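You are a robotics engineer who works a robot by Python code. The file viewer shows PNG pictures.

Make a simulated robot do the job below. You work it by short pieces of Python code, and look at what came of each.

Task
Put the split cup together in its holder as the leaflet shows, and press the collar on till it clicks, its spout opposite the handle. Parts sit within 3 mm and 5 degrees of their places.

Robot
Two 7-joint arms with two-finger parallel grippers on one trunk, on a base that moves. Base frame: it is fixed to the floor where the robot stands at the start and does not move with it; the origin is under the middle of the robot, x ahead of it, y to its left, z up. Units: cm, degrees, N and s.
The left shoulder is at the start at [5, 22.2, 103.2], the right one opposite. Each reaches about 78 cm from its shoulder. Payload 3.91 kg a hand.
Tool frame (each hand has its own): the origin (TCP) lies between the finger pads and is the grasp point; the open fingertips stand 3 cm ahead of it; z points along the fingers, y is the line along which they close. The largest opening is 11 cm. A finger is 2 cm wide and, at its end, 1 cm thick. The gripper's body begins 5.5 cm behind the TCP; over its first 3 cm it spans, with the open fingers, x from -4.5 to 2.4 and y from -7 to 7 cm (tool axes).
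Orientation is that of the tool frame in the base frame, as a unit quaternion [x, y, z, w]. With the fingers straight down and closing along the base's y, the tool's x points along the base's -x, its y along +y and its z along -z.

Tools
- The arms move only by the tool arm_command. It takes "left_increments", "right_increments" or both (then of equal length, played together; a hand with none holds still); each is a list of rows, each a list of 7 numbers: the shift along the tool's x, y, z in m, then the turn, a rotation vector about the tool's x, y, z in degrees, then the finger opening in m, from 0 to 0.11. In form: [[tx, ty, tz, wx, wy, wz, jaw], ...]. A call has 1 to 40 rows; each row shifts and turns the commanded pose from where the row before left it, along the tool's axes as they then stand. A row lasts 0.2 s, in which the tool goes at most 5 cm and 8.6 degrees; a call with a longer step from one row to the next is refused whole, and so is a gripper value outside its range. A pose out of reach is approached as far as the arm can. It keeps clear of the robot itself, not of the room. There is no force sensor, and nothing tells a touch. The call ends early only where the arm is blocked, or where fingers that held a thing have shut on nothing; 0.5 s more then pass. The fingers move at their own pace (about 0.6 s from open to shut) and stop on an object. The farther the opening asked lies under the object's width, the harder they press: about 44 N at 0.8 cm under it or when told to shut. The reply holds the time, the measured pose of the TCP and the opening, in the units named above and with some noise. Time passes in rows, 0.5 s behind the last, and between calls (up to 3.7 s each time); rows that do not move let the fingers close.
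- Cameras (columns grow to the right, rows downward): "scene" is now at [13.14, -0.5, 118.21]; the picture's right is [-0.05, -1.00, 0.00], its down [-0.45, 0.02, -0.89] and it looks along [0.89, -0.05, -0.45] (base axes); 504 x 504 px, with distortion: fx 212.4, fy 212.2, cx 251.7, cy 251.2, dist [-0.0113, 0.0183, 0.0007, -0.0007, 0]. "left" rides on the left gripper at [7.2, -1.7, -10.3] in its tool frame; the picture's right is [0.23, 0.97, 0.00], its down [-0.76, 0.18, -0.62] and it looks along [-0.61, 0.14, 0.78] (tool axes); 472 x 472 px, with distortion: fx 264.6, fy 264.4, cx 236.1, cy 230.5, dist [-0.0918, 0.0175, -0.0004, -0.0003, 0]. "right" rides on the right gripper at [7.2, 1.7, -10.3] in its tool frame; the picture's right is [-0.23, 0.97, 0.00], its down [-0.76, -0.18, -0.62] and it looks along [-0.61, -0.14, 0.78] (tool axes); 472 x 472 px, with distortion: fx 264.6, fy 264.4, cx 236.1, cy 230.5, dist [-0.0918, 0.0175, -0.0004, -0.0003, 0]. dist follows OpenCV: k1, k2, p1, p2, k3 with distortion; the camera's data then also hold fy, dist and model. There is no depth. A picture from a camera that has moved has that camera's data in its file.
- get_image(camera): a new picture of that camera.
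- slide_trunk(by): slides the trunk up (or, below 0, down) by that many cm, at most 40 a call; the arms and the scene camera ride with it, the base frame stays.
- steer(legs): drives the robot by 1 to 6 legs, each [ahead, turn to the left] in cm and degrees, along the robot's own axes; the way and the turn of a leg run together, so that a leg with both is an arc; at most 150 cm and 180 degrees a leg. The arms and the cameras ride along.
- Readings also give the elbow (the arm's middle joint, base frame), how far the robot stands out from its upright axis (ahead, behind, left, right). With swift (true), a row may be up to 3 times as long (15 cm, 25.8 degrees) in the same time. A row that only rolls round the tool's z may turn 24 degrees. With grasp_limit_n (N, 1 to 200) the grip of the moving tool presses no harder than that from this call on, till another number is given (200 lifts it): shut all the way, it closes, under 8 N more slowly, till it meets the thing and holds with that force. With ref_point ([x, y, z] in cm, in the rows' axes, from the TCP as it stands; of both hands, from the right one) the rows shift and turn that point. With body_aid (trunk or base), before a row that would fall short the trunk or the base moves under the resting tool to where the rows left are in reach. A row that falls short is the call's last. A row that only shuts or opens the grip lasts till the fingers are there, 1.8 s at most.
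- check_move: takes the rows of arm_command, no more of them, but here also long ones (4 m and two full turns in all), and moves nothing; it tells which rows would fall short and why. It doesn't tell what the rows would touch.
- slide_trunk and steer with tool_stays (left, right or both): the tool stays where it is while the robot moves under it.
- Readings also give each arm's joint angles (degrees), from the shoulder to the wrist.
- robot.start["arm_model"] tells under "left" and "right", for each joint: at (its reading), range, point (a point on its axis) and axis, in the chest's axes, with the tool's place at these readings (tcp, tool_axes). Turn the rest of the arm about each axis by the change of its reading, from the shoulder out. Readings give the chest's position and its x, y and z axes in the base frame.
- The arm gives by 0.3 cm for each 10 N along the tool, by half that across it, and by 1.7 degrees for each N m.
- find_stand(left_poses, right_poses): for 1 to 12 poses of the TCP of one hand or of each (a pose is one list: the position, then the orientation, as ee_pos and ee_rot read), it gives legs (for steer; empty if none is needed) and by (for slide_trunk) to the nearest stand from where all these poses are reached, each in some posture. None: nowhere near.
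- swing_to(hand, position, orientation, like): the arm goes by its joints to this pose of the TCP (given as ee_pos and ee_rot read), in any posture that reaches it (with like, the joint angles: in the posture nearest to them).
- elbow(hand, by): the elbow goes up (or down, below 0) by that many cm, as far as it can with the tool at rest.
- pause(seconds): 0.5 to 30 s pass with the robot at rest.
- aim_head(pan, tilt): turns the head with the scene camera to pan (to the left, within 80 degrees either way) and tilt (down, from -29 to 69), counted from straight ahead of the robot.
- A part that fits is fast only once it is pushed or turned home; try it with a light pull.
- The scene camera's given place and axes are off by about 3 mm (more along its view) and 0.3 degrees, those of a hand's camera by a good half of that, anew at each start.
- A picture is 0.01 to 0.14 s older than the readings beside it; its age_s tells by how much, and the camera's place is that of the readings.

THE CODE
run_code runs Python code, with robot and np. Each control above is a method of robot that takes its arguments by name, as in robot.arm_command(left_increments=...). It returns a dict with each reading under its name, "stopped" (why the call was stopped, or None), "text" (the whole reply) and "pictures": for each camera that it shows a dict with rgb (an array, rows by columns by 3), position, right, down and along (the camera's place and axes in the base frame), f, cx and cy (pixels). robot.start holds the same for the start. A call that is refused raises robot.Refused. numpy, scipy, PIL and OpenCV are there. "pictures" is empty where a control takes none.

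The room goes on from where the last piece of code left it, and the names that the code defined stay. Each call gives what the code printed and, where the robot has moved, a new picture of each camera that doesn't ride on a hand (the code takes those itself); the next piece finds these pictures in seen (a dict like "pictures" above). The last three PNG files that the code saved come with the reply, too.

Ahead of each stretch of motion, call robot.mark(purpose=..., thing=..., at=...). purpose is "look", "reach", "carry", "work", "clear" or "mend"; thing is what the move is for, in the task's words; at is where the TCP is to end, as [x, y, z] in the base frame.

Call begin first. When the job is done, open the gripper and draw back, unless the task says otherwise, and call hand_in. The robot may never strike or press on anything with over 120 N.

Request:
begin()

```text
The code runs in /workdir/runs/start0.
time_s: 0.0
left_ee_pos: [35.89, 18.21, 107.76]
left_ee_rot: [0.0, 1.0, 0.0, 0.0]
left_finger_gap: 11.01
left_joint angles: [116.0, 44.2, -75.7, 104.3, 118.6, -115.2, 69.0]
left_elbow: [25.2, 41.67, 113.42]
right_ee_pos: [35.91, -18.68, 103.64]
right_ee_rot: [0.0, 1.0, 0.001, -0.001]
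right_finger_gap: 10.99
right_joint angles: [105.5, 46.4, -69.1, 110.7, -66.7, 115.2, -108.4]
right_elbow: [25.88, -42.49, 109.6]
trunk travel left (down, up): [-27.4, 20.9]
robot x, y, heading: [0.03, 0.01, 0.3]
stands out: [40.5, 29.3, 48.3, 49.3]
chest position: [-0.05, -0.02, 103.3]
chest axes: [[1.0, 0.0, 0.0], [0.0, 1.0, 0.0], [0.0, 0.0, 1.0]]
head pan, tilt: [-3.1, 26.9]
at 0 s; pictures: scene
```

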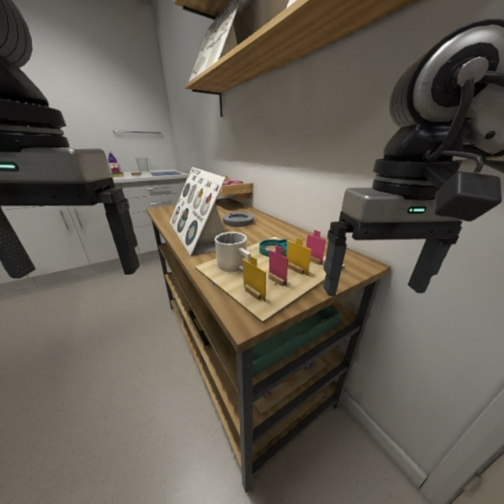

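```python
from PIL import Image
import cv2, json
print(robot.start.keys())
print(robot.start['text'])
print(json.dumps(robot.start['arm_model']))
r=robot.get_image(camera='scene')
p=r['pictures']['scene']
print({k:v for k,v in p.items() if k!='rgb'})
im=Image.fromarray(p['rgb']); 
im.crop((150,150,400,350)).resize((1250,1000),Image.LANCZOS).save('a.png')
for c in ['left','right']:
    q=robot.get_image(camera=c)['pictures'][c]
    Image.fromarray(q['rgb']).resize((944,944),Image.LANCZOS).save(c+'.png')
    print({k:v for k,v in q.items() if k!='rgb'})
```

```text
dict_keys(['stopped', 'text', 'time_s', 'left_ee_pos', 'left_ee_rot', 'left_finger_gap', 'left_joint angles', 'left_elbow', 'right_ee_pos', 'right_ee_rot', 'right_finger_gap', 'right_joint angles', 'right_elbow', 'trunk travel left (down, up)', 'robot x, y, heading', 'stands out', 'chest position', 'chest axes', 'head pan, tilt', 'pictures', 'arm_model'])
time_s: 0.0
left_ee_pos: [35.89, 18.21, 107.76]
left_ee_rot: [0.0, 1.0, 0.0, 0.0]
left_finger_gap: 11.01
left_joint angles: [116.0, 44.2, -75.7, 104.3, 118.6, -115.2, 69.0]
left_elbow: [25.2, 41.67, 113.42]
right_ee_pos: [35.91, -18.68, 103.64]
right_ee_rot: [0.0, 1.0, 0.001, -0.001]
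right_finger_gap: 10.99
right_joint angles: [105.5, 46.4, -69.1, 110.7, -66.7, 115.2, -108.4]
right_elbow: [25.88, -42.49, 109.6]
trunk travel left (down, up): [-27.4, 20.9]
robot x, y, heading: [0.03, 0.01, 0.3]
stands out: [40.5, 29.3, 48.3, 49.3]
chest position: [-0.05, -0.02, 103.3]
chest axes: [[1.0, 0.0, 0.0], [0.0, 1.0, 0.0], [0.0, 0.0, 1.0]]
head pan, tilt: [-3.1, 26.9]
{"left": {"at": [116.03, 44.2, -75.66, 104.28, 118.58, -115.17, 69.04], "range": [[-66.0, 170.0], [-23.0, 147.0], [-147.0, 147.0], [2.0, 144.0], [-164.0, 164.0], [-115.0, 115.0], [-172.0, 172.0]], "point": [[5.0, 15.78, 0.0], [5.0, 22.22, 0.0], [10.75, 28.45, 2.81], [25.17, 41.58, 10.4], [29.65, 34.8, 15.19], [35.99, 18.26, 23.52], [35.99, 18.25, 18.02]], "axis": [[0.0, -1.0, 0.0], [-0.4389, 0.0, 0.8985], [-0.6441, -0.6972, -0.3146], [0.5804, -0.1775, -0.7948], [-0.324, 0.845, -0.4254], [-0.9337, -0.358, 0.0], [-0.0001, 0.0001, 1.0]], "slides": [false, false, false, false, false, false, false], "tcp": [35.99, 18.25, 4.52], "tool_axes": [[-1.0, -0.0004, -0.0001], [-0.0004, 1.0, -0.0001], [0.0001, -0.0001, -1.0]]}, "right": {"at": [105.5, 46.44, -69.14, 110.7, -66.73, 115.16, -108.45], "range": [[-66.0, 170.0], [-23.0, 147.0], [-147.0, 147.0], [2.0, 144.0], [-164.0, 164.0], [-115.0, 115.0], [-172.0, 172.0]], "point": [[5.0, -15.78, 0.0], [5.0, -22.22, 0.0], [10.93, -28.69, 1.64], [25.88, -42.5, 6.53], [30.15, -35.49, 11.16], [35.77, -18.68, 19.49], [35.77, -18.68, 13.99]], "axis": [[0.0, -1.0, 0.0], [0.2672, 0.0, -0.9636], [0.664, -0.7247, 0.1841], [-0.4984, -0.2454, 0.8315], [0.2866, 0.8585, 0.4252], [-0.9485, 0.3166, 0.0001], [-0.0001, 0.0, -1.0]], "slides": [false, false, false, false, false, false, false], "tcp": [35.77, -18.68, 0.49], "tool_axes": [[-1.0, 0.0002, 0.0001], [0.0002, 1.0, 0.0], [-0.0001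, 0.0, -1.0]]}}
{'position': array([ 13.14,  -0.5 , 118.21]), 'right': array([-0.0545, -0.9985,  0.    ]), 'down': array([-0.4513,  0.0246, -0.892 ]), 'along': array([ 0.8907, -0.0486, -0.452 ]), 'f': 212.4, 'cx': 251.7, 'cy': 251.2, 'fy': 212.2, 'dist': array([-0.0113,  0.0183,  0.0007, -0.0007,  0.    ]), 'model': 'radial', 'age_s': 0.046}
{'position': array([ 28.82,  16.57, 118.01]), 'right': array([-2.262e-01,  9.741e-01, -8.000e-04]), 'down': array([0.7617, 0.1773, 0.6231]), 'along': array([ 0.6072,  0.1403, -0.7821]), 'f': 264.6, 'cx': 236.1, 'cy': 230.5, 'fy': 264.4, 'dist': array([-0.0918,  0.0175, -0.0004, -0.0003,  0.    ]), 'model': 'radial', 'age_s': 0.044}
{'position': array([ 28.43, -16.94, 114.05]), 'right': array([ 2.278e-01,  9.737e-01, -5.000e-04]), 'down': array([ 0.7616, -0.1779,  0.6231]), 'along': array([ 0.6066, -0.1423, -0.7821]), 'f': 264.6, 'cx': 236.1, 'cy': 230.5, 'fy': 264.4, 'dist': array([-0.0918,  0.0175, -0.0004, -0.0003,  0.    ]), 'model': 'radial', 'age_s': 0.048}
at 0 s; pictures: a.png, left.png, right.png
```

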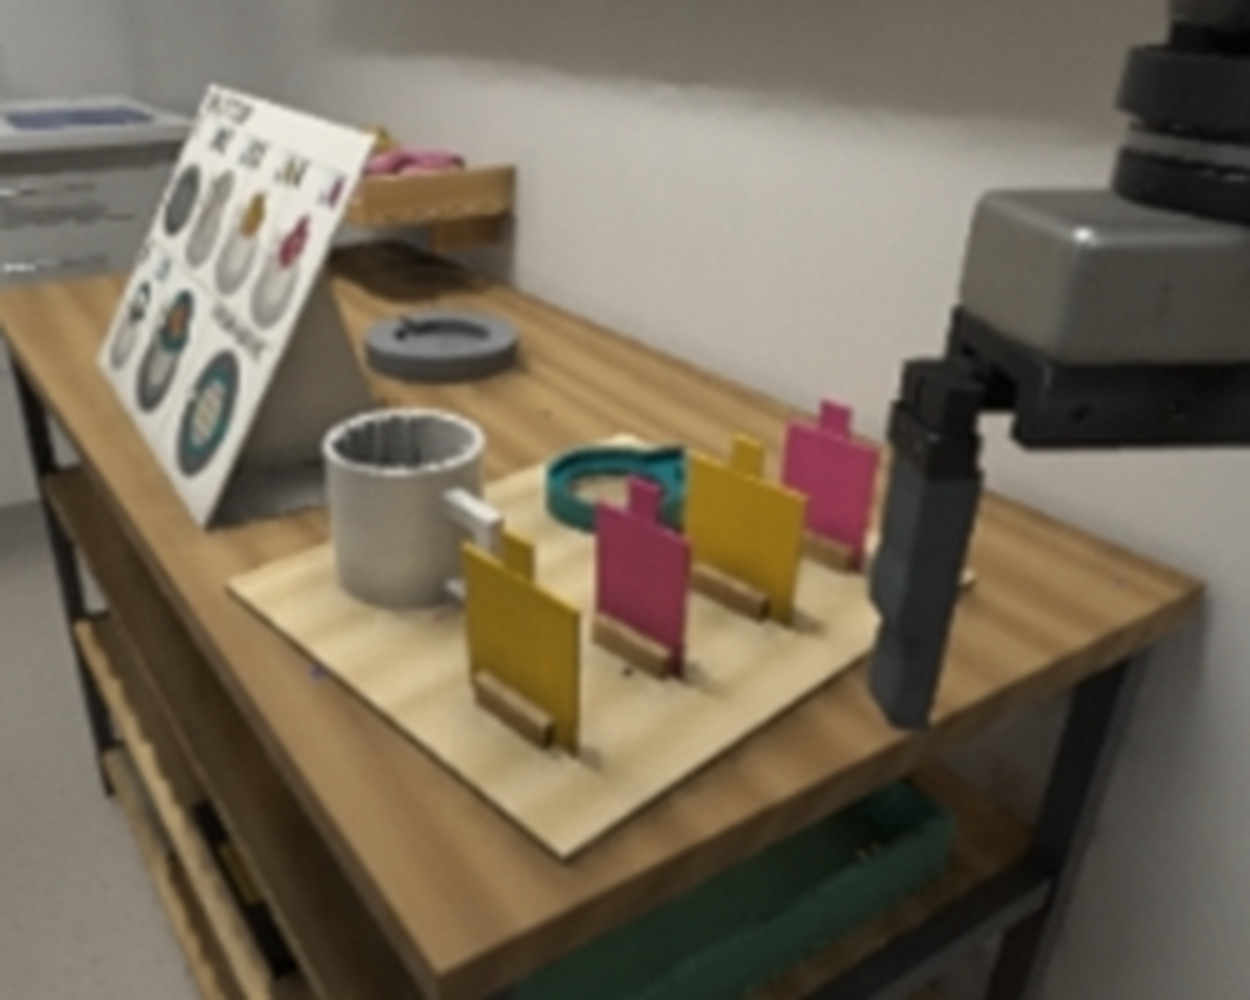

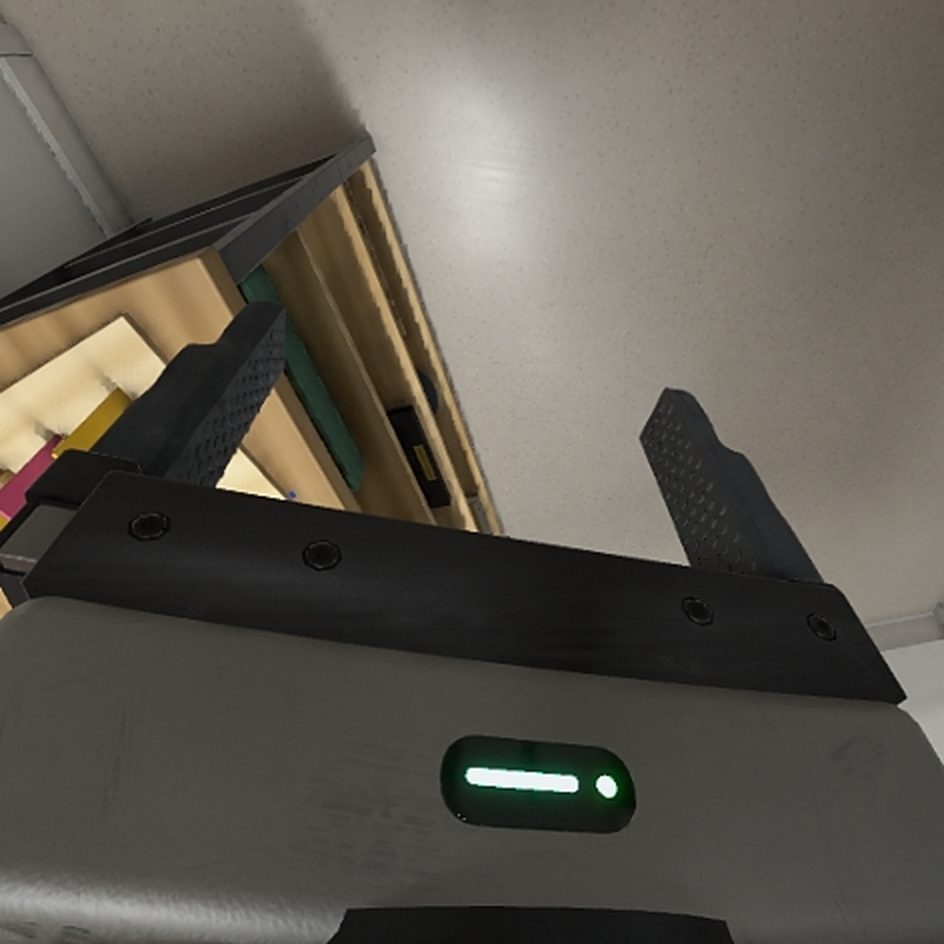

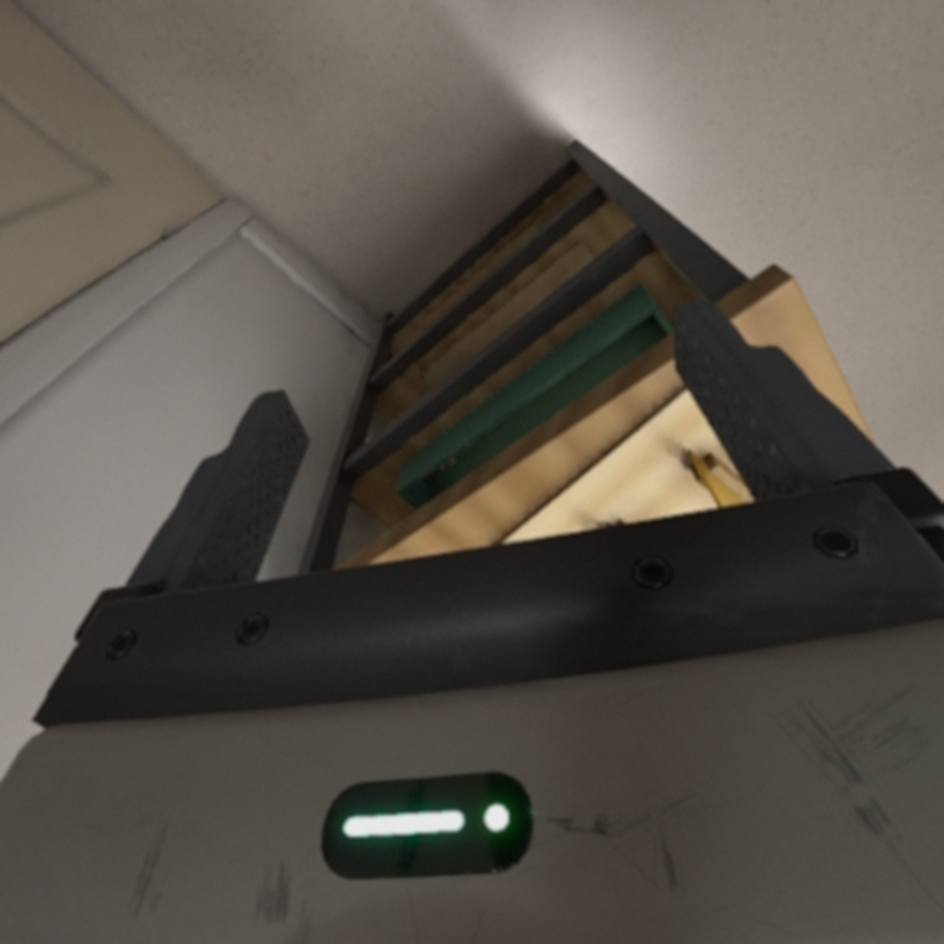

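```python
from scipy.spatial.transform import Rotation as Rot
np.set_printoptions(precision=2,suppress=True,linewidth=160)
def Kof(p): return np.array([[p['f'],0,p['cx']],[0,p.get('fy',p['f']),p['cy']],[0,0,1.]])
def Rof(p): return np.array([p['right'],p['down'],p['along']],float)
def ray(p,u,v):
    n=cv2.undistortPointsIter(np.array([[[u,v]]],float),Kof(p),np.array(p['dist'],float),None,None,(cv2.TERM_CRITERIA_COUNT|cv2.TERM_CRITERIA_EPS,50,1e-8))[0,0] if hasattr(cv2,'undistortPointsIter') else cv2.undistortPoints(np.array([[[u,v]]],float),Kof(p),np.array(p['dist'],float))[0,0]
    d=Rof(p).T@np.array([n[0],n[1],1.]); return np.array(p['position'],float),d/np.linalg.norm(d)
def onz(p,u,v,z):
    o,d=ray(p,u,v); return o+d*(z-o[2])/d[2]
def proj(p,X):
    X=np.atleast_2d(np.array(X,float)); Xc=(X-np.array(p['position']))@Rof(p).T
    x=Xc[:,0]/Xc[:,2]; y=Xc[:,1]/Xc[:,2]; k1,k2,p1,p2,k3=p['dist']; r2=x*x+y*y
    f=1+k1*r2+k2*r2*r2+k3*r2**3
    xd=x*f+2*p1*x*y+p2*(r2+2*x*x); yd=y*f+p1*(r2+2*y*y)+2*p2*x*y
    return np.c_[xd*p['f']+p['cx'],yd*p['fy']+p['cy']]
def tri(obs):
    A=np.zeros((3,3));b=np.zeros(3)
    for p,u,v in obs:
        o,d=ray(p,u,v);M=np.eye(3)-np.outer(d,d);A+=M;b+=M@o
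    X=np.linalg.solve(A,b)
    return X,[np.round(proj(p,X)[0]-[u,v],1) for p,u,v in obs]
def pic(c): return robot.get_image(camera=c)['pictures'][c]
def avgpic(c,n=6):
    ps=[pic(c) for i in range(n)]
    p=dict(ps[-1]); p['rgb']=np.mean([q['rgb'].astype(float) for q in ps],0).round().astype(np.uint8)
    for k in ['position','right','down','along']: p[k]=np.mean([q[k] for q in ps],0)
    return p
S0=avgpic('scene');L0=avgpic('left');R0=avgpic('right')
def c0(x,y): return (150+(x+.5)/5-.5,150+(y+.5)/5-.5)
print(tri([(S0,*c0(442,972)),(L0,197/2,257/2),(R0,792/2,278/2)]))
print(tri([(S0,*c0(565,855)),(L0,124/2,317/2)]))
print('floor',tri([(S0,247,492),(L0,368/2,133/2),(R0,574/2,142/2)]))
```

```text
(array([43.78,  0.51, 81.39]), [array([ 0.7, -0.8]), array([ 1.1, -0.5]), array([ 0.3, -0.4])])
(array([49.09, -5.01, 82.23]), [array([ 0.2, -0.5]), array([ 0.6, -0.5])])
floor (array([45.43, -0.76, -1.61]), [array([ 0.6, -0.8]), array([0.4, 0.6]), array([ 0.1, -1. ])])
at 0 s; pictures: none, as the robot has not moved
```

```python
for n,(x,y),z in [('corner',(442,972),81.5),('wall corner',(1203,585),81.5),('far front',(-12,290),81.5),('mat near',(565,855),82),('mat left',(228,585),82),('mat far',(625,436),82),('mat right',(975,575),82),
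 ('cup base front',(405,605),82),('holder front',(440,383),81.5),('collar front',(610,535),82),('leaf near',(205,527),81.5),('leaf far',(100,362),81.5),('y1',(575,755),82),('p1',(683,680),82),('y2',(790,628),82),('p2',(860,572),82),('wall',(520,290),81.5)]:
    print(n,onz(S0,*c0(x,y),z))
def ortho(p,z,x0,x1,y0,y1,s=10):
    xs=np.arange(x1,x0,-1/s); ys=np.arange(y1,y0,-1/s)
    X,Y=np.meshgrid(xs,ys,indexing='ij')
    uv=proj(p,np.c_[X.ravel(),Y.ravel(),np.full(X.size,z)]).astype(np.float32)
    return cv2.remap(p['rgb'],uv[:,0].reshape(X.shape),uv[:,1].reshape(X.shape),cv2.INTER_CUBIC)
Image.fromarray(ortho(S0,81.7,30,170,-60,80,7)).save('a.png')
Image.fromarray(S0['rgb']).resize((1260,1260),Image.LANCZOS).save('b.png')
Image.fromarray(S0['rgb']).crop((160,160,260,260)).resize((1200,1200),Image.BICUBIC).save('c.png')
```

```text
corner [43.51  0.65 81.5 ]
wall corner [ 71.58 -50.22  81.5 ]
far front [151.4   59.44  81.5 ]
mat near [49.17 -4.97 82.  ]
mat left [74.28 14.83 82.  ]
mat far [ 97.83 -15.11  82.  ]
mat right [ 72.86 -35.03  82.  ]
cup base front [71.16  3.08 82.  ]
holder front [113.42   1.07  81.5 ]
collar front [ 79.82 -11.3   82.  ]
leaf near [83.62 18.26 81.5 ]
leaf far [121.81  36.79  81.5 ]
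y1 [56.08 -6.19 82.  ]
p1 [ 62.22 -13.06  82.  ]
y2 [ 67.18 -20.73  82.  ]
p2 [ 73.67 -27.44  82.  ]
wall [147.51  -9.06  81.5 ]
at 0 s; pictures: a.png, b.png, c.png
```

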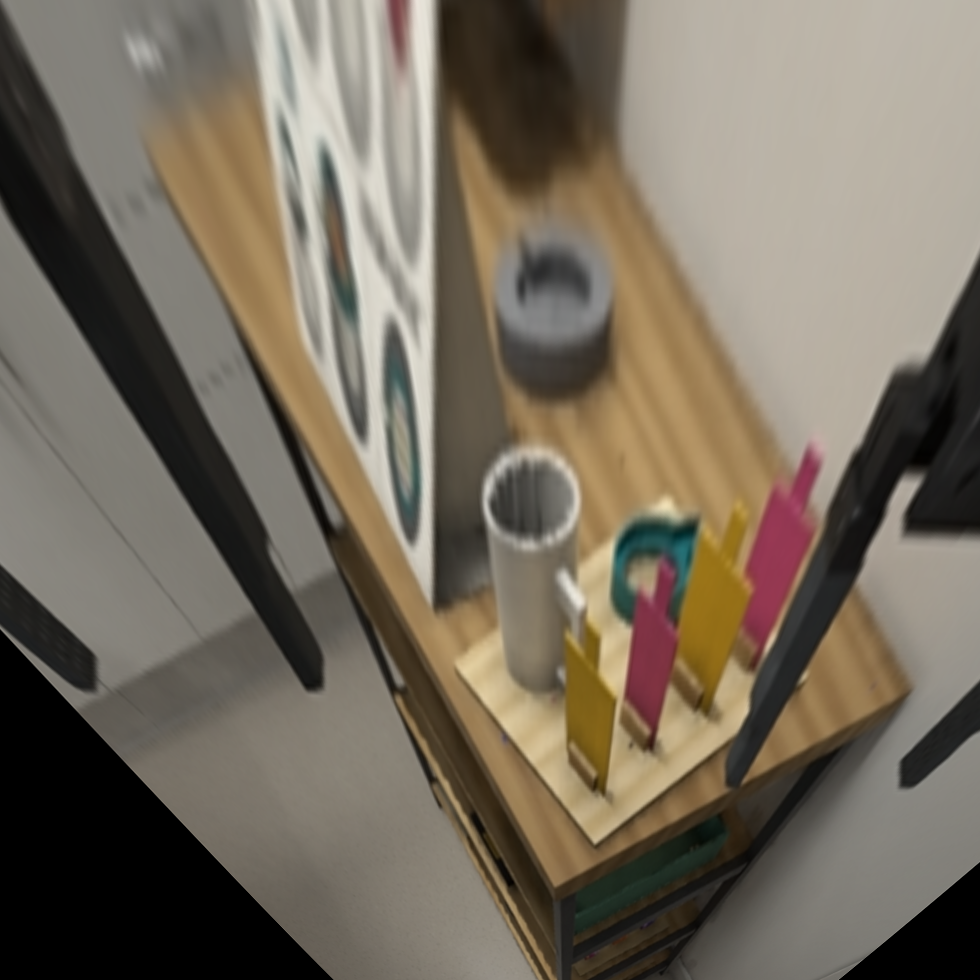

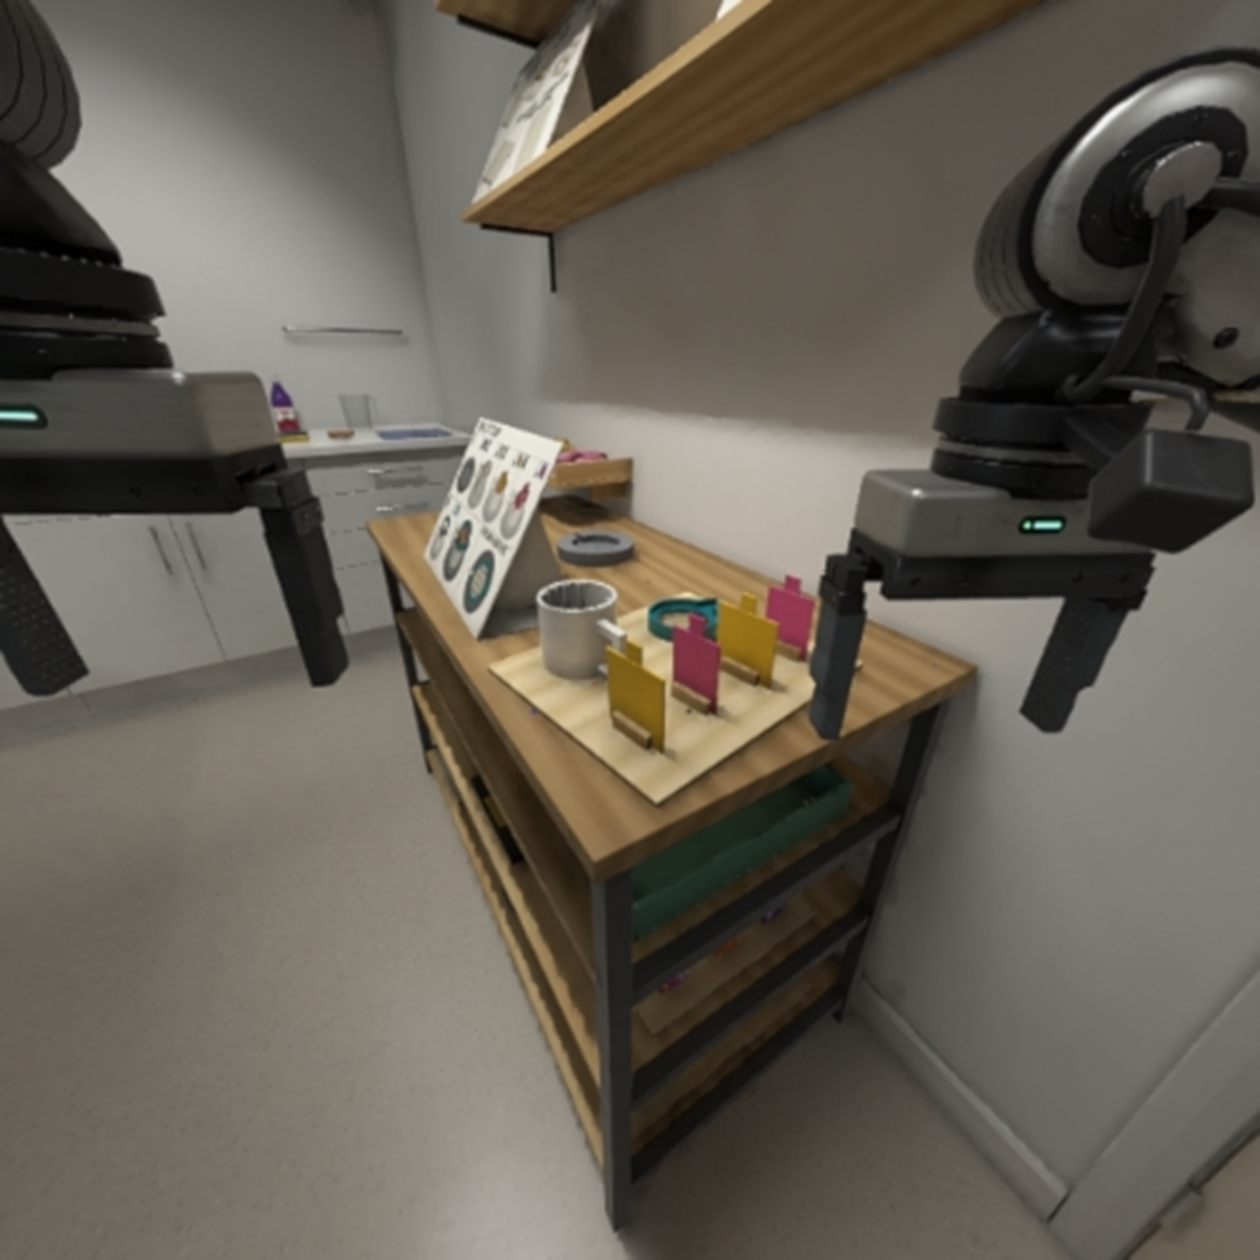

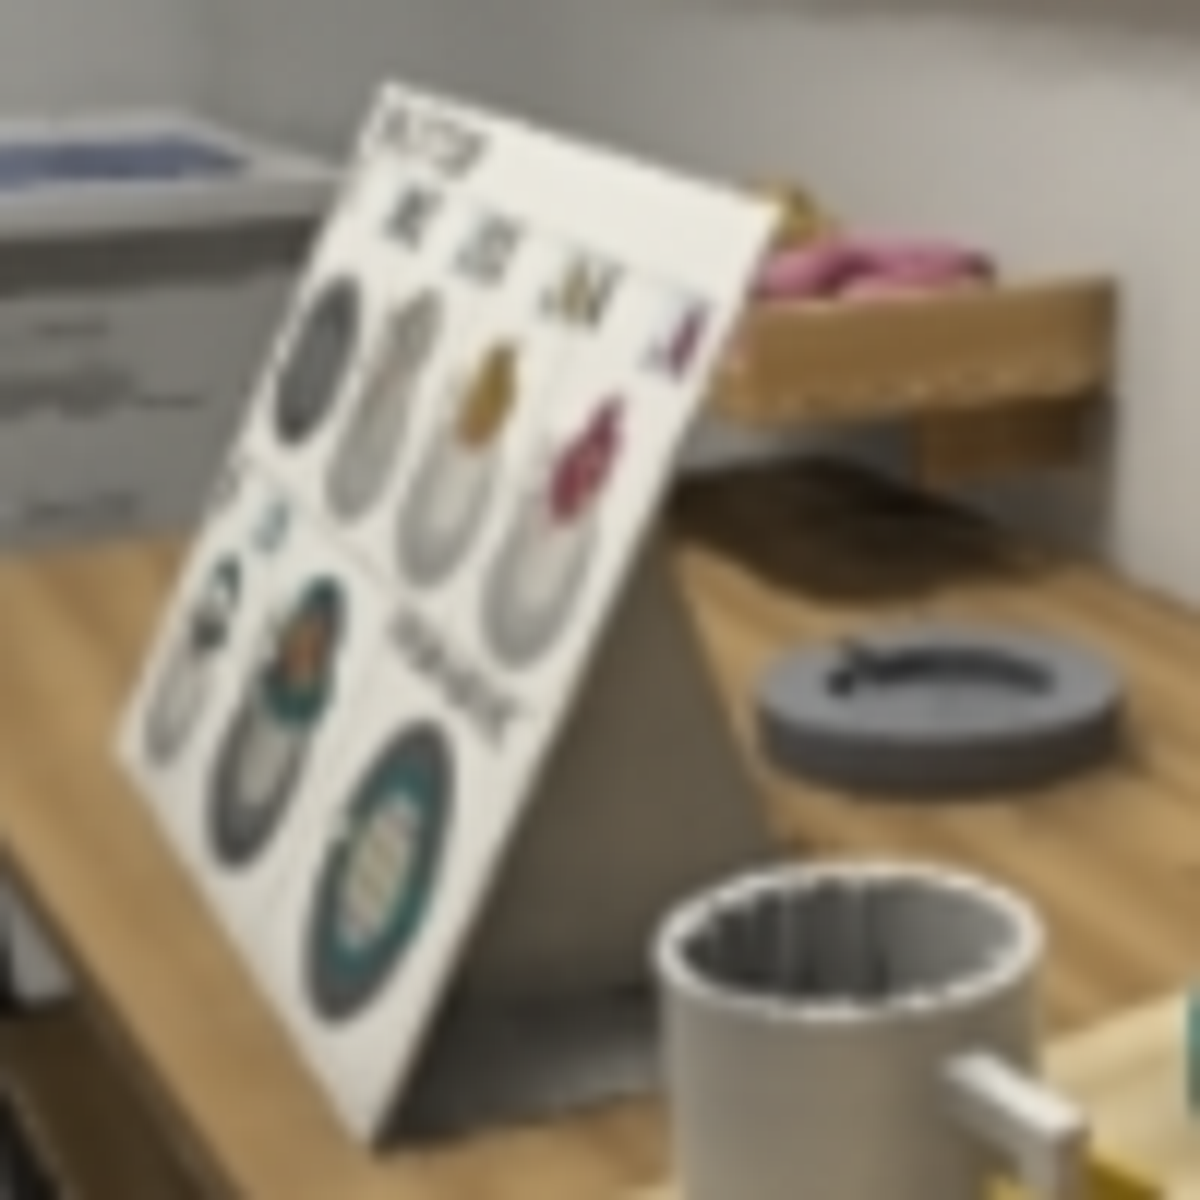

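```python
O=np.array([43.5,0.65]); th=np.radians(28.6); U=np.array([np.cos(th),np.sin(th)]); V=np.array([np.sin(th),-np.cos(th)])
def uv(X): X=np.array(X,float); return np.r_[(X[:2]-O)@U,(X[:2]-O)@V,X[2:]]
def xy(u,v,z=None): q=O+u*U+v*V; return q if z is None else np.r_[q,z]
def onplane(p,a,b,n,c):
    o,d=ray(p,a,b); n=np.r_[n,0] if len(n)==2 else np.array(n); t=(c+n[:2]@O-n@o)/(n@d); return o+t*d
print('leaf top near',uv(onplane(S0,*c0(378,133),U,43.3)))
print('leaf top far',uv(onplane(S0,*c0(210,85),U,85.5)))
print('leaf back', uv(onz(S0,*c0(330,505),81.5)))
print('holder top c',uv(onz(S0,*c0(441,333),84.5)),uv(onz(S0,*c0(365,337),84.5)),uv(onz(S0,*c0(519,335),84.5)),uv(onz(S0,*c0(405,320),84.5)))
sw=uv(onplane(S0,552/2.5,232/2.5,V,59));print('shelf wall far',sw)
print('shelf front far',uv(onz(S0,465/2.5,221/2.5,sw[2])),uv(onz(S0,775/2.5,0,sw[2])))
def qdown(yaw,tilt=0):
    # yaw: base direction of the tool's -x
    return (Rot.from_euler('z',yaw,degrees=True)*Rot.from_euler('y',-tilt,degrees=True)*Rot.from_quat([0,1,0,0]))
poses=[list(xy(69,37,z))+list(qdown(-61).as_quat()) for z in (92,108)]+[list(xy(16,38,95))+list(qdown(-140).as_quat()),list(xy(12,11,95))+list(qdown(-140).as_quat())]
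try:
    r=robot.find_stand(left_poses=[[float(a) for a in p] for p in poses]); print(r['text'])
except Exception as e: print(e)
try:
    r=robot.find_stand(right_poses=[[float(a) for a in p] for p in poses]); print(r['text'])
except Exception as e: print(e)
```

```text
leaf top near [ 43.3   19.29 108.22]
leaf top far [ 85.5   20.78 108.06]
leaf back [42.15 13.03 81.5 ]
holder top c [67.54 36.53 84.5 ] [70.47 29.23 84.5 ] [62.69 43.09 84.5 ] [73.66 35.42 84.5 ]
shelf wall far [128.41  59.   148.02]
shelf front far [128.63  36.29 148.02] [ 26.98  36.16 148.02]
legs: None
by: None
legs: [[0.0, 35.0], [91.55, 0.0], [0.0, -35.0]]
by: 10.0
at 0 s; pictures: scene
```

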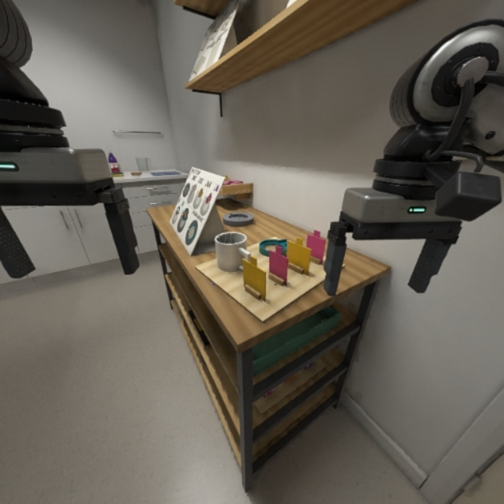

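```python
from scipy.optimize import least_squares
AM=robot.start['arm_model']
def rotm(a,t):
    a=np.array(a)/np.linalg.norm(a);K=np.array([[0,-a[2],a[1]],[a[2],0,-a[0]],[-a[1],a[0],0]]);return np.eye(3)+np.sin(t)*K+(1-np.cos(t))*K@K
def fk(h,q):
    m=AM[h];R=np.eye(3);t=np.zeros(3);pts=[]
    for i in range(7):
        p=np.array(m['point'][i]);pts.append(R@p+t)
        Ri=rotm(m['axis'][i],np.radians(q[i]-m['at'][i]))
        t=t+R@(p-Ri@p);R=R@Ri
    return R@np.array(m['tcp'])+t,R@np.array(m['tool_axes']).T,np.array(pts)
def ik(h,P,Rm,stand,q0=None,w=0.002):
    # stand: x,y,heading,chest z
    C=rotm([0,0,1],np.radians(stand[2]));c=np.array([stand[0],stand[1],stand[3]])
    Pl=C.T@(np.array(P)-c);Rl=C.T@Rm
    rg=np.array(AM[h]['range']);q0=np.clip(np.array(AM[h]['at'] if q0 is None else q0,float),rg[:,0]+.01,rg[:,1]-.01)
    def f(q):
        p,R,_=fk(h,q);return np.r_[p-Pl,Rot.from_matrix(R@Rl.T).as_rotvec()*30,w*(q-q0)]
    s=least_squares(f,q0,bounds=(rg[:,0],rg[:,1]),max_nfev=60)
    pts=fk(h,s.x)[2]@C.T+c
    return s.x,np.linalg.norm(s.fun[:6]),pts
for h,st in [('left',np.r_[xy(33,-29),-106,118]),('left',np.r_[xy(35,-29),-125,118]),('right',np.r_[xy(54,-29),-5,118])]:
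    print(h,st)
    for n,P,yaw in [('hold low',xy(67.5,36.5,92),-61),('hold hi',xy(67.5,36.5,108),-61),('p2',xy(16,38,95),-61),('y1',xy(12,11,95),-61),('cup',xy(30,13,91),-61),('cup hi',xy(30,13,108),-61),('collar',xy(31,31,86),-61)]:
        q,e,pts=ik(h,P,qdown(yaw).as_matrix(),st)
        print('  ',n,q.round(),round(e,2),'elbow',uv(pts[3]).round(),'wrist',uv(pts[5]).round())
```

```text
left [  58.59   41.91 -106.    118.  ]
   hold low [  93.  101. -107.   64.   96.  -77.    7.] 0.0 elbow [ 69.   8. 117.] wrist [ 68.  36. 111.]
   hold hi [ 102.   99.  -79.   62.   77. -109.    6.] 0.0 elbow [ 68.   9. 118.] wrist [ 68.  36. 127.]
   p2 [ 88.  33. -95.  41.  94. -84.  53.] 0.0 elbow [ 37.  19. 117.] wrist [ 16.  38. 114.]
   y1 [ 87.  37. -93. 103.  86. -85. 111.] 0.0 elbow [ 40.  19. 116.] wrist [ 12.  11. 114.]
   cup [  82.   73. -100.  129.   77.  -78.  103.] 0.0 elbow [ 58.  17. 116.] wrist [ 30.  13. 110.]
   cup hi [ 105.   73.  -86.  129.  105. -101.  103.] 0.0 elbow [ 58.  17. 121.] wrist [ 30.  13. 127.]
   collar [  79.   67. -100.   87.   86.  -70.   67.] 0.0 elbow [ 55.  18. 115.] wrist [ 31.  31. 105.]
left [  60.35   42.87 -125.    118.  ]
   hold low [  99.  128. -103.   65.   88.  -82.    2.] 0.0 elbow [ 66.   8. 115.] wrist [ 68.  36. 111.]
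   hold hi [  90.  125.  -70.   63.   81. -108.    1.] 0.0 elbow [ 66.   9. 119.] wrist [ 68.  36. 127.]
   p2 [ 89.  67. -96.  66.  93. -83.  63.] 0.0 elbow [ 40.  23. 117.] wrist [ 16.  38. 114.]
   y1 [ 87.  63. -95. 118.  85. -84. 119.] 0.0 elbow [ 38.  23. 117.] wrist [ 12.  11. 114.]
   cup [  89.  102. -110.  140.   73.  -76.  104.] 0.0 elbow [ 58.  18. 117.] wrist [ 30.  13. 110.]
   cup hi [ 109.  101.  -83.  139.  108. -109.  105.] 0.0 elbow [ 57.  18. 117.] wrist [ 30.  13. 127.]
   collar [  85.   95. -110.   99.   86.  -65.   69.] 0.0 elbow [ 54.  19. 117.] wrist [ 31.  31. 105.]
right [ 77.03  51.96  -5.   118.  ]
   hold low [  79.   65.  -87.   72.  -92.   82. -117.] 0.0 elbow [ 43.  22. 115.] wrist [ 68.  36. 111.]
   hold hi [  96.   64.  -82.   71.  -92.  104. -118.] 0.0 elbow [ 44.  22. 120.] wrist [ 67.  36. 127.]
   p2 [  89.  120.  -98.   67.  -90.   80. -172.] 4.34 elbow [ 20.   7. 118.] wrist [ 20.  36. 114.]
   y1 [  42.  147. -119.  114.  -71.   30. -172.] 6.57 elbow [ 22.  -2. 135.] wrist [ 18.  12. 111.]
   cup [  58.  147. -108.  132.  -93.   45. -142.] 0.0 elbow [ 19.  -4. 130.] wrist [ 30.  13. 110.]
   cup hi [  98.  147.  -69.  130.  -78.  115. -140.] 2.41 elbow [ 16.  -6. 115.] wrist [ 32.  15. 127.]
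   collar [  89.  120. -115.   92.  -91.   65. -151.] 0.0 elbow [ 20.   7. 117.] wrist [ 31.  31. 105.]
at 0 s; pictures: none, as the robot has not moved
```

```python
robot.mark(purpose='look',thing='the floor on the way to the leaflet',at=[35.9,18.2,107.8])
r=robot.aim_head(pan=62,tilt=48);print(r['text'])
```

```text
time_s: 1.8
left_ee_pos: [35.89, 18.21, 107.76]
left_ee_rot: [0.0, 1.0, 0.0, 0.0]
left_finger_gap: 11.01
left_joint angles: [116.0, 44.2, -75.7, 104.3, 118.6, -115.2, 69.0]
left_elbow: [25.2, 41.67, 113.42]
right_ee_pos: [35.91, -18.68, 103.64]
right_ee_rot: [0.0, 1.0, 0.001, -0.001]
right_finger_gap: 10.99
right_joint angles: [105.5, 46.4, -69.1, 110.7, -66.7, 115.2, -108.4]
right_elbow: [25.88, -42.49, 109.6]
trunk travel left (down, up): [-27.4, 20.9]
robot x, y, heading: [0.03, 0.01, 0.3]
stands out: [40.5, 29.3, 48.3, 49.3]
chest position: [-0.05, -0.02, 103.3]
chest axes: [[1.0, 0.0, 0.0], [0.0, 1.0, 0.0], [0.0, 0.0, 1.0]]
head pan, tilt: [62.1, 47.9]
at 2 s; pictures: scene
```

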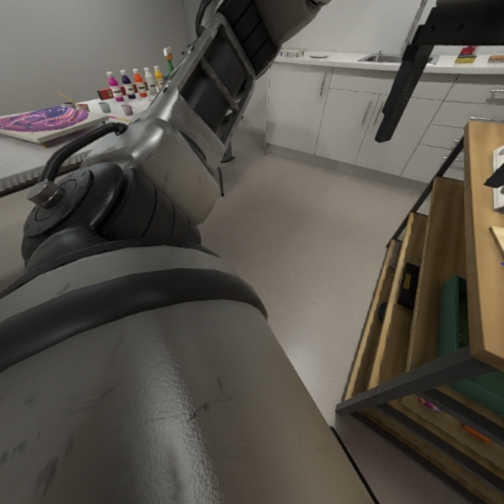

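```python
S1=seen['scene'];print(S1['position'])
for a,b,z in [(222,196,0),(0,180,75),(85,152,75),(0,180,85),(228,160,0),(340,412,0),(268,152,0),(422,192,0)]:
    X=onz(S1,a,b,z);print(X,uv(X))
Image.fromarray(S1['rgb']).resize((1260,1260),Image.LANCZOS).save('b.png')
```

```text
[  7.69   6.97 115.04]
[ 64.6  174.86   0.  ] [ 101.92 -142.86    0.  ]
[-37.91 110.56  75.  ] [ -18.86 -135.47   75.  ]
[-12.29 124.76  75.  ] [  10.43 -135.68   75.  ]
[-26.52  84.69  85.  ] [ -21.25 -107.3    85.  ]
[100.28 242.1    0.  ] [ 165.43 -184.81    0.  ]
[46.22 -2.06  0.  ] [1.09 3.68 0.  ]
[154.15 239.02   0.  ] [ 211.25 -156.32    0.  ]
[239.9   89.81   0.  ] [215.11  15.73   0.  ]
at 2 s; pictures: b.png
```

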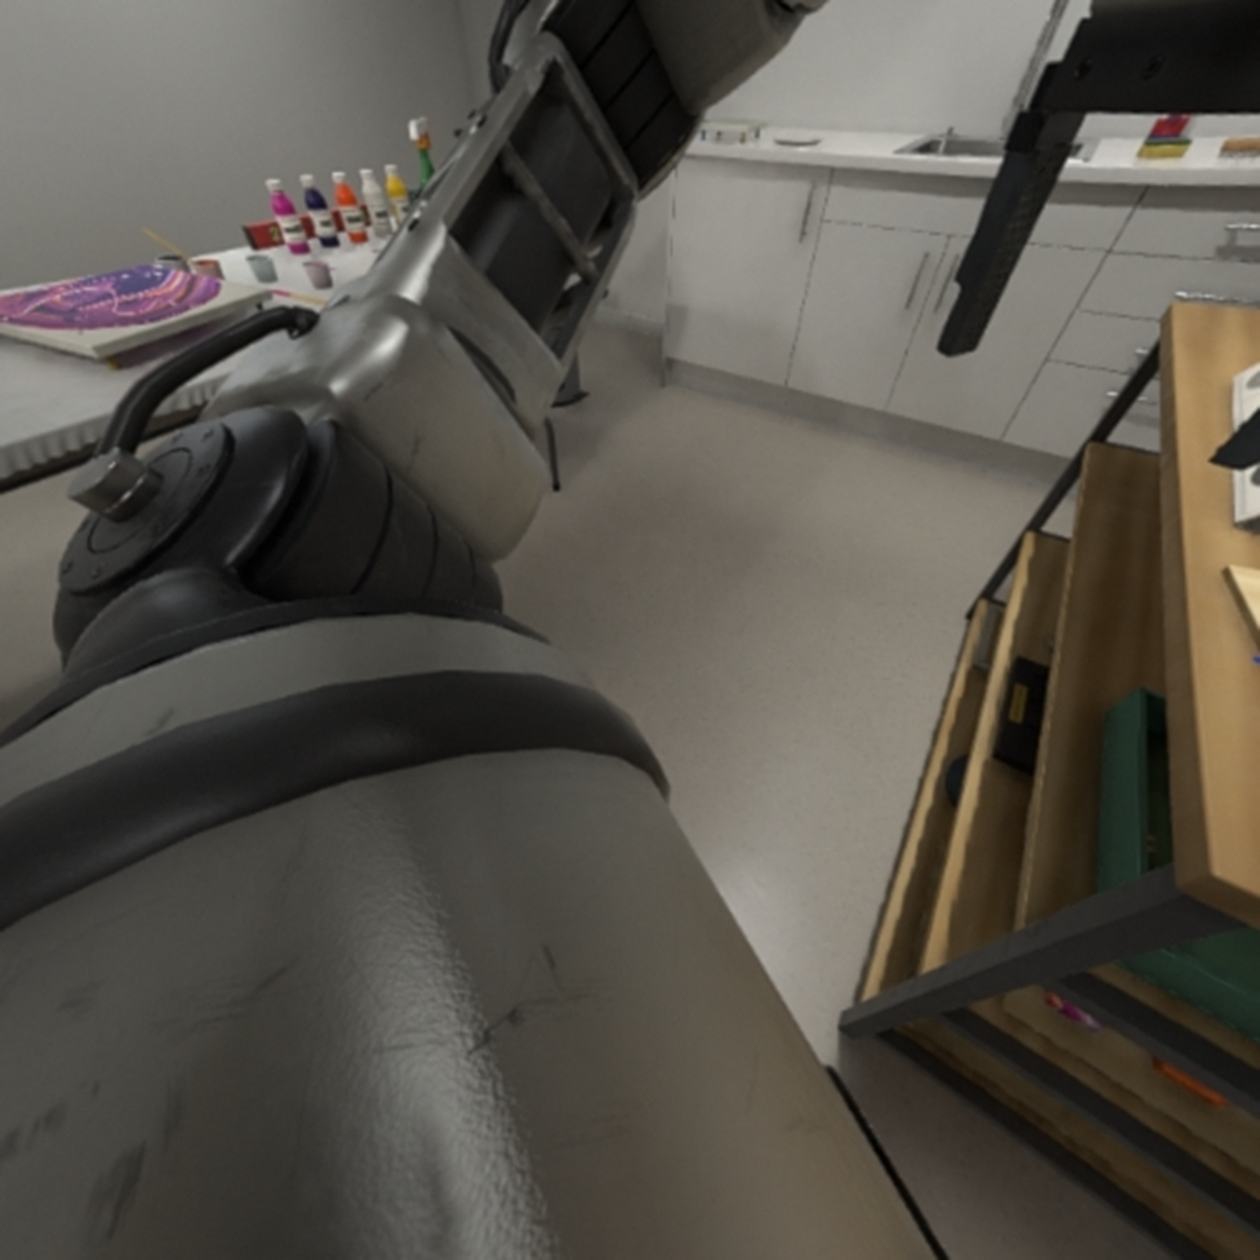

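```python
def simlegs(st,legs):
    x,y,h=st;out=[]
    for d,t in legs:
        for i in range(50):
            h+=t/100;x+=d/50*np.cos(np.radians(h));y+=d/50*np.sin(np.radians(h));h+=t/100;out.append([x,y,h])
    return np.array(out)
legs=[[0,64],[55,0],[42,-102]]
T=simlegs([0.03,0.01,0.3],legs)
W=np.array([uv(t[:2]) for t in T]);d=np.where(W[:,0]<0,np.hypot(W[:,0],W[:,1]),-W[:,1]);print(T[-1],W[-1],d.min())
robot.mark(purpose='reach',thing='the leaflet and the cup parts',at=[100,52,108])
r=robot.steer(legs=legs);print(r['stopped'],r['robot x, y, heading'])
r=robot.aim_head(pan=0,tilt=30);print(r['text'])
S2=avgpic('scene')
Image.fromarray(S2['rgb']).resize((1260,1260),Image.LANCZOS).save('b.png')
```

```text
[ 59.57  58.01 -37.7 ] [ 41.56 -42.67] 38.89405676775824
None [59.08, 58.39, -37.1]
time_s: 13.8
left_ee_pos: [98.79, 50.97, 107.73]
left_ee_rot: [0.318, 0.948, 0.0, -0.001]
left_finger_gap: 11.01
left_joint angles: [116.0, 44.2, -75.6, 104.3, 118.6, -115.1, 69.1]
left_elbow: [104.71, 76.14, 113.59]
right_ee_pos: [76.13, 21.64, 103.7]
right_ee_rot: [0.319, 0.948, 0.0, -0.001]
right_finger_gap: 10.99
right_joint angles: [105.4, 46.5, -69.1, 110.7, -66.7, 115.2, -108.4]
right_elbow: [53.89, 8.74, 109.82]
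trunk travel left (down, up): [-27.4, 20.8]
robot x, y, heading: [59.09, 58.38, -37.1]
stands out: [40.5, 29.3, 48.3, 49.3]
chest position: [59.25, 58.16, 103.09]
chest axes: [[0.7965, -0.6047, 0.0], [0.6047, 0.7965, 0.0], [0.0, 0.0, 1.0]]
head pan, tilt: [0.0, 29.9]
at 14 s; pictures: scene, b.png
```

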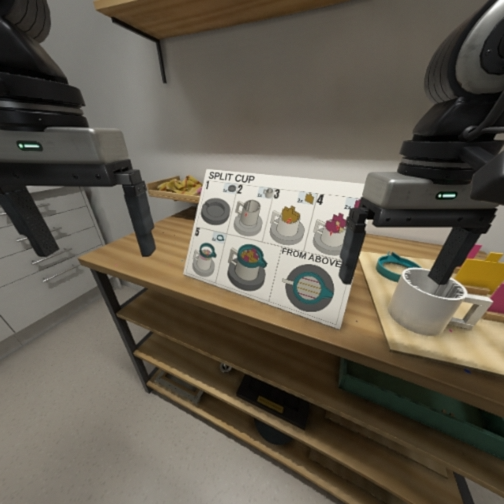

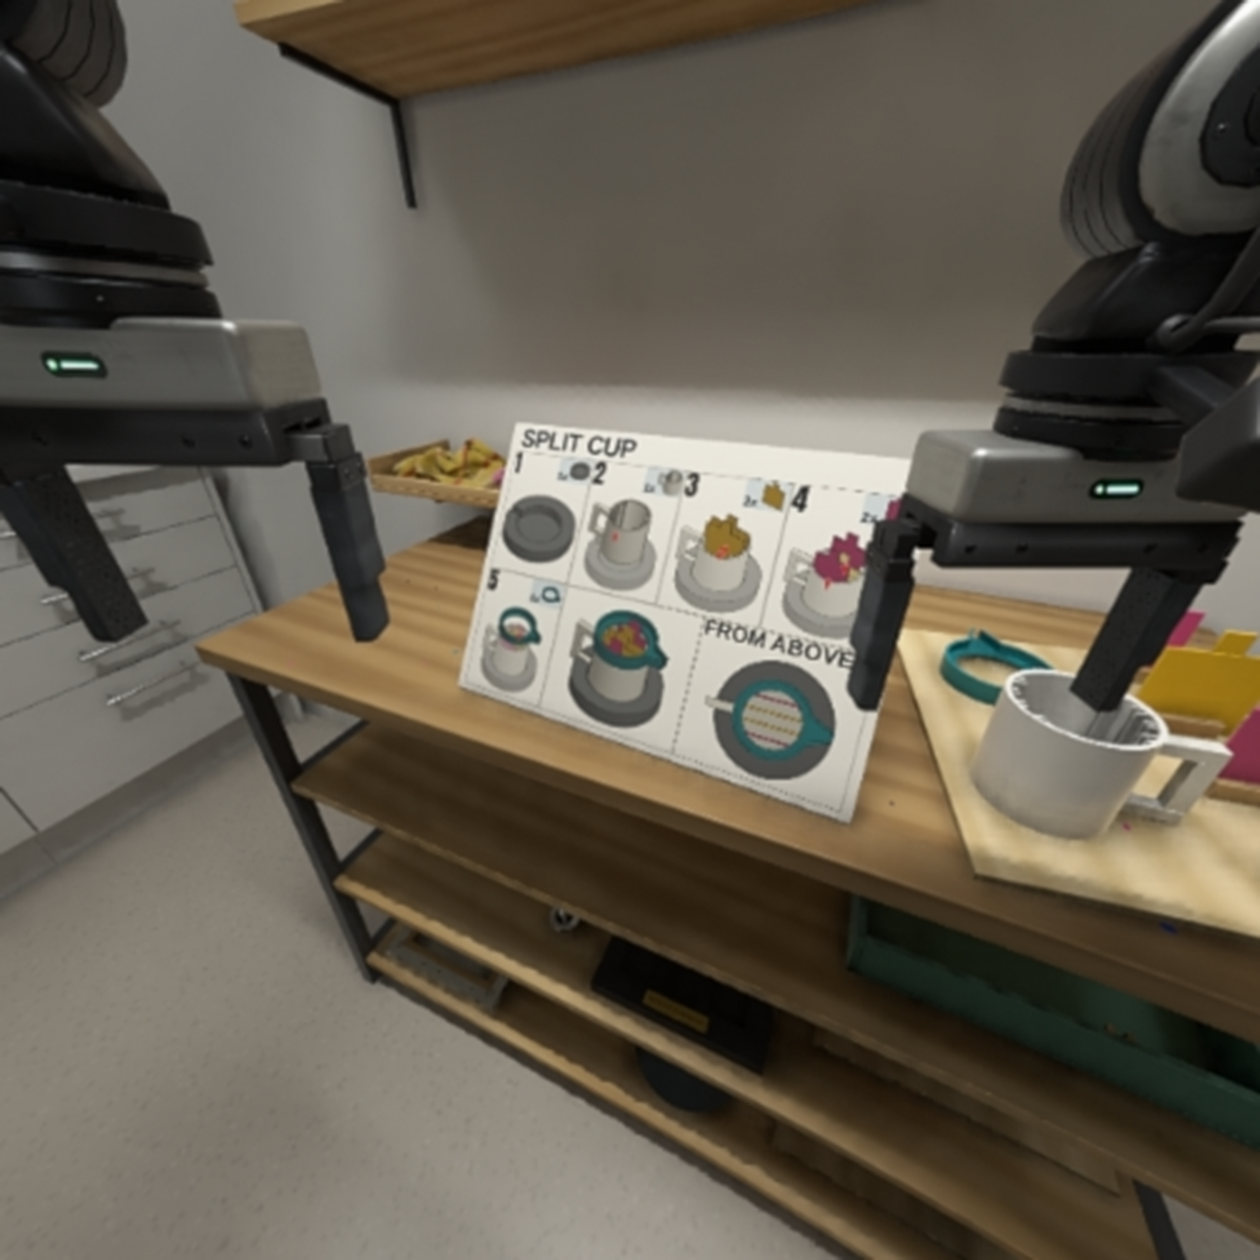

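```python
L2=avgpic('left');R2=avgpic('right')
def crop(p,box,s,name,grid=False):
    im=Image.fromarray(p['rgb']).crop(box).resize((int((box[2]-box[0])*s),int((box[3]-box[1])*s)),Image.BICUBIC);im.save(name);return im
crop(S2,(178,162,368,332),7,'a.png')
Image.fromarray(L2['rgb'][::-1,::-1]).resize((944,944),Image.LANCZOS).save('left.png')
Image.fromarray(R2['rgb'][::-1,::-1]).resize((944,944),Image.LANCZOS).save('right.png')
```

```text
at 14 s; pictures: a.png, left.png, right.png
```

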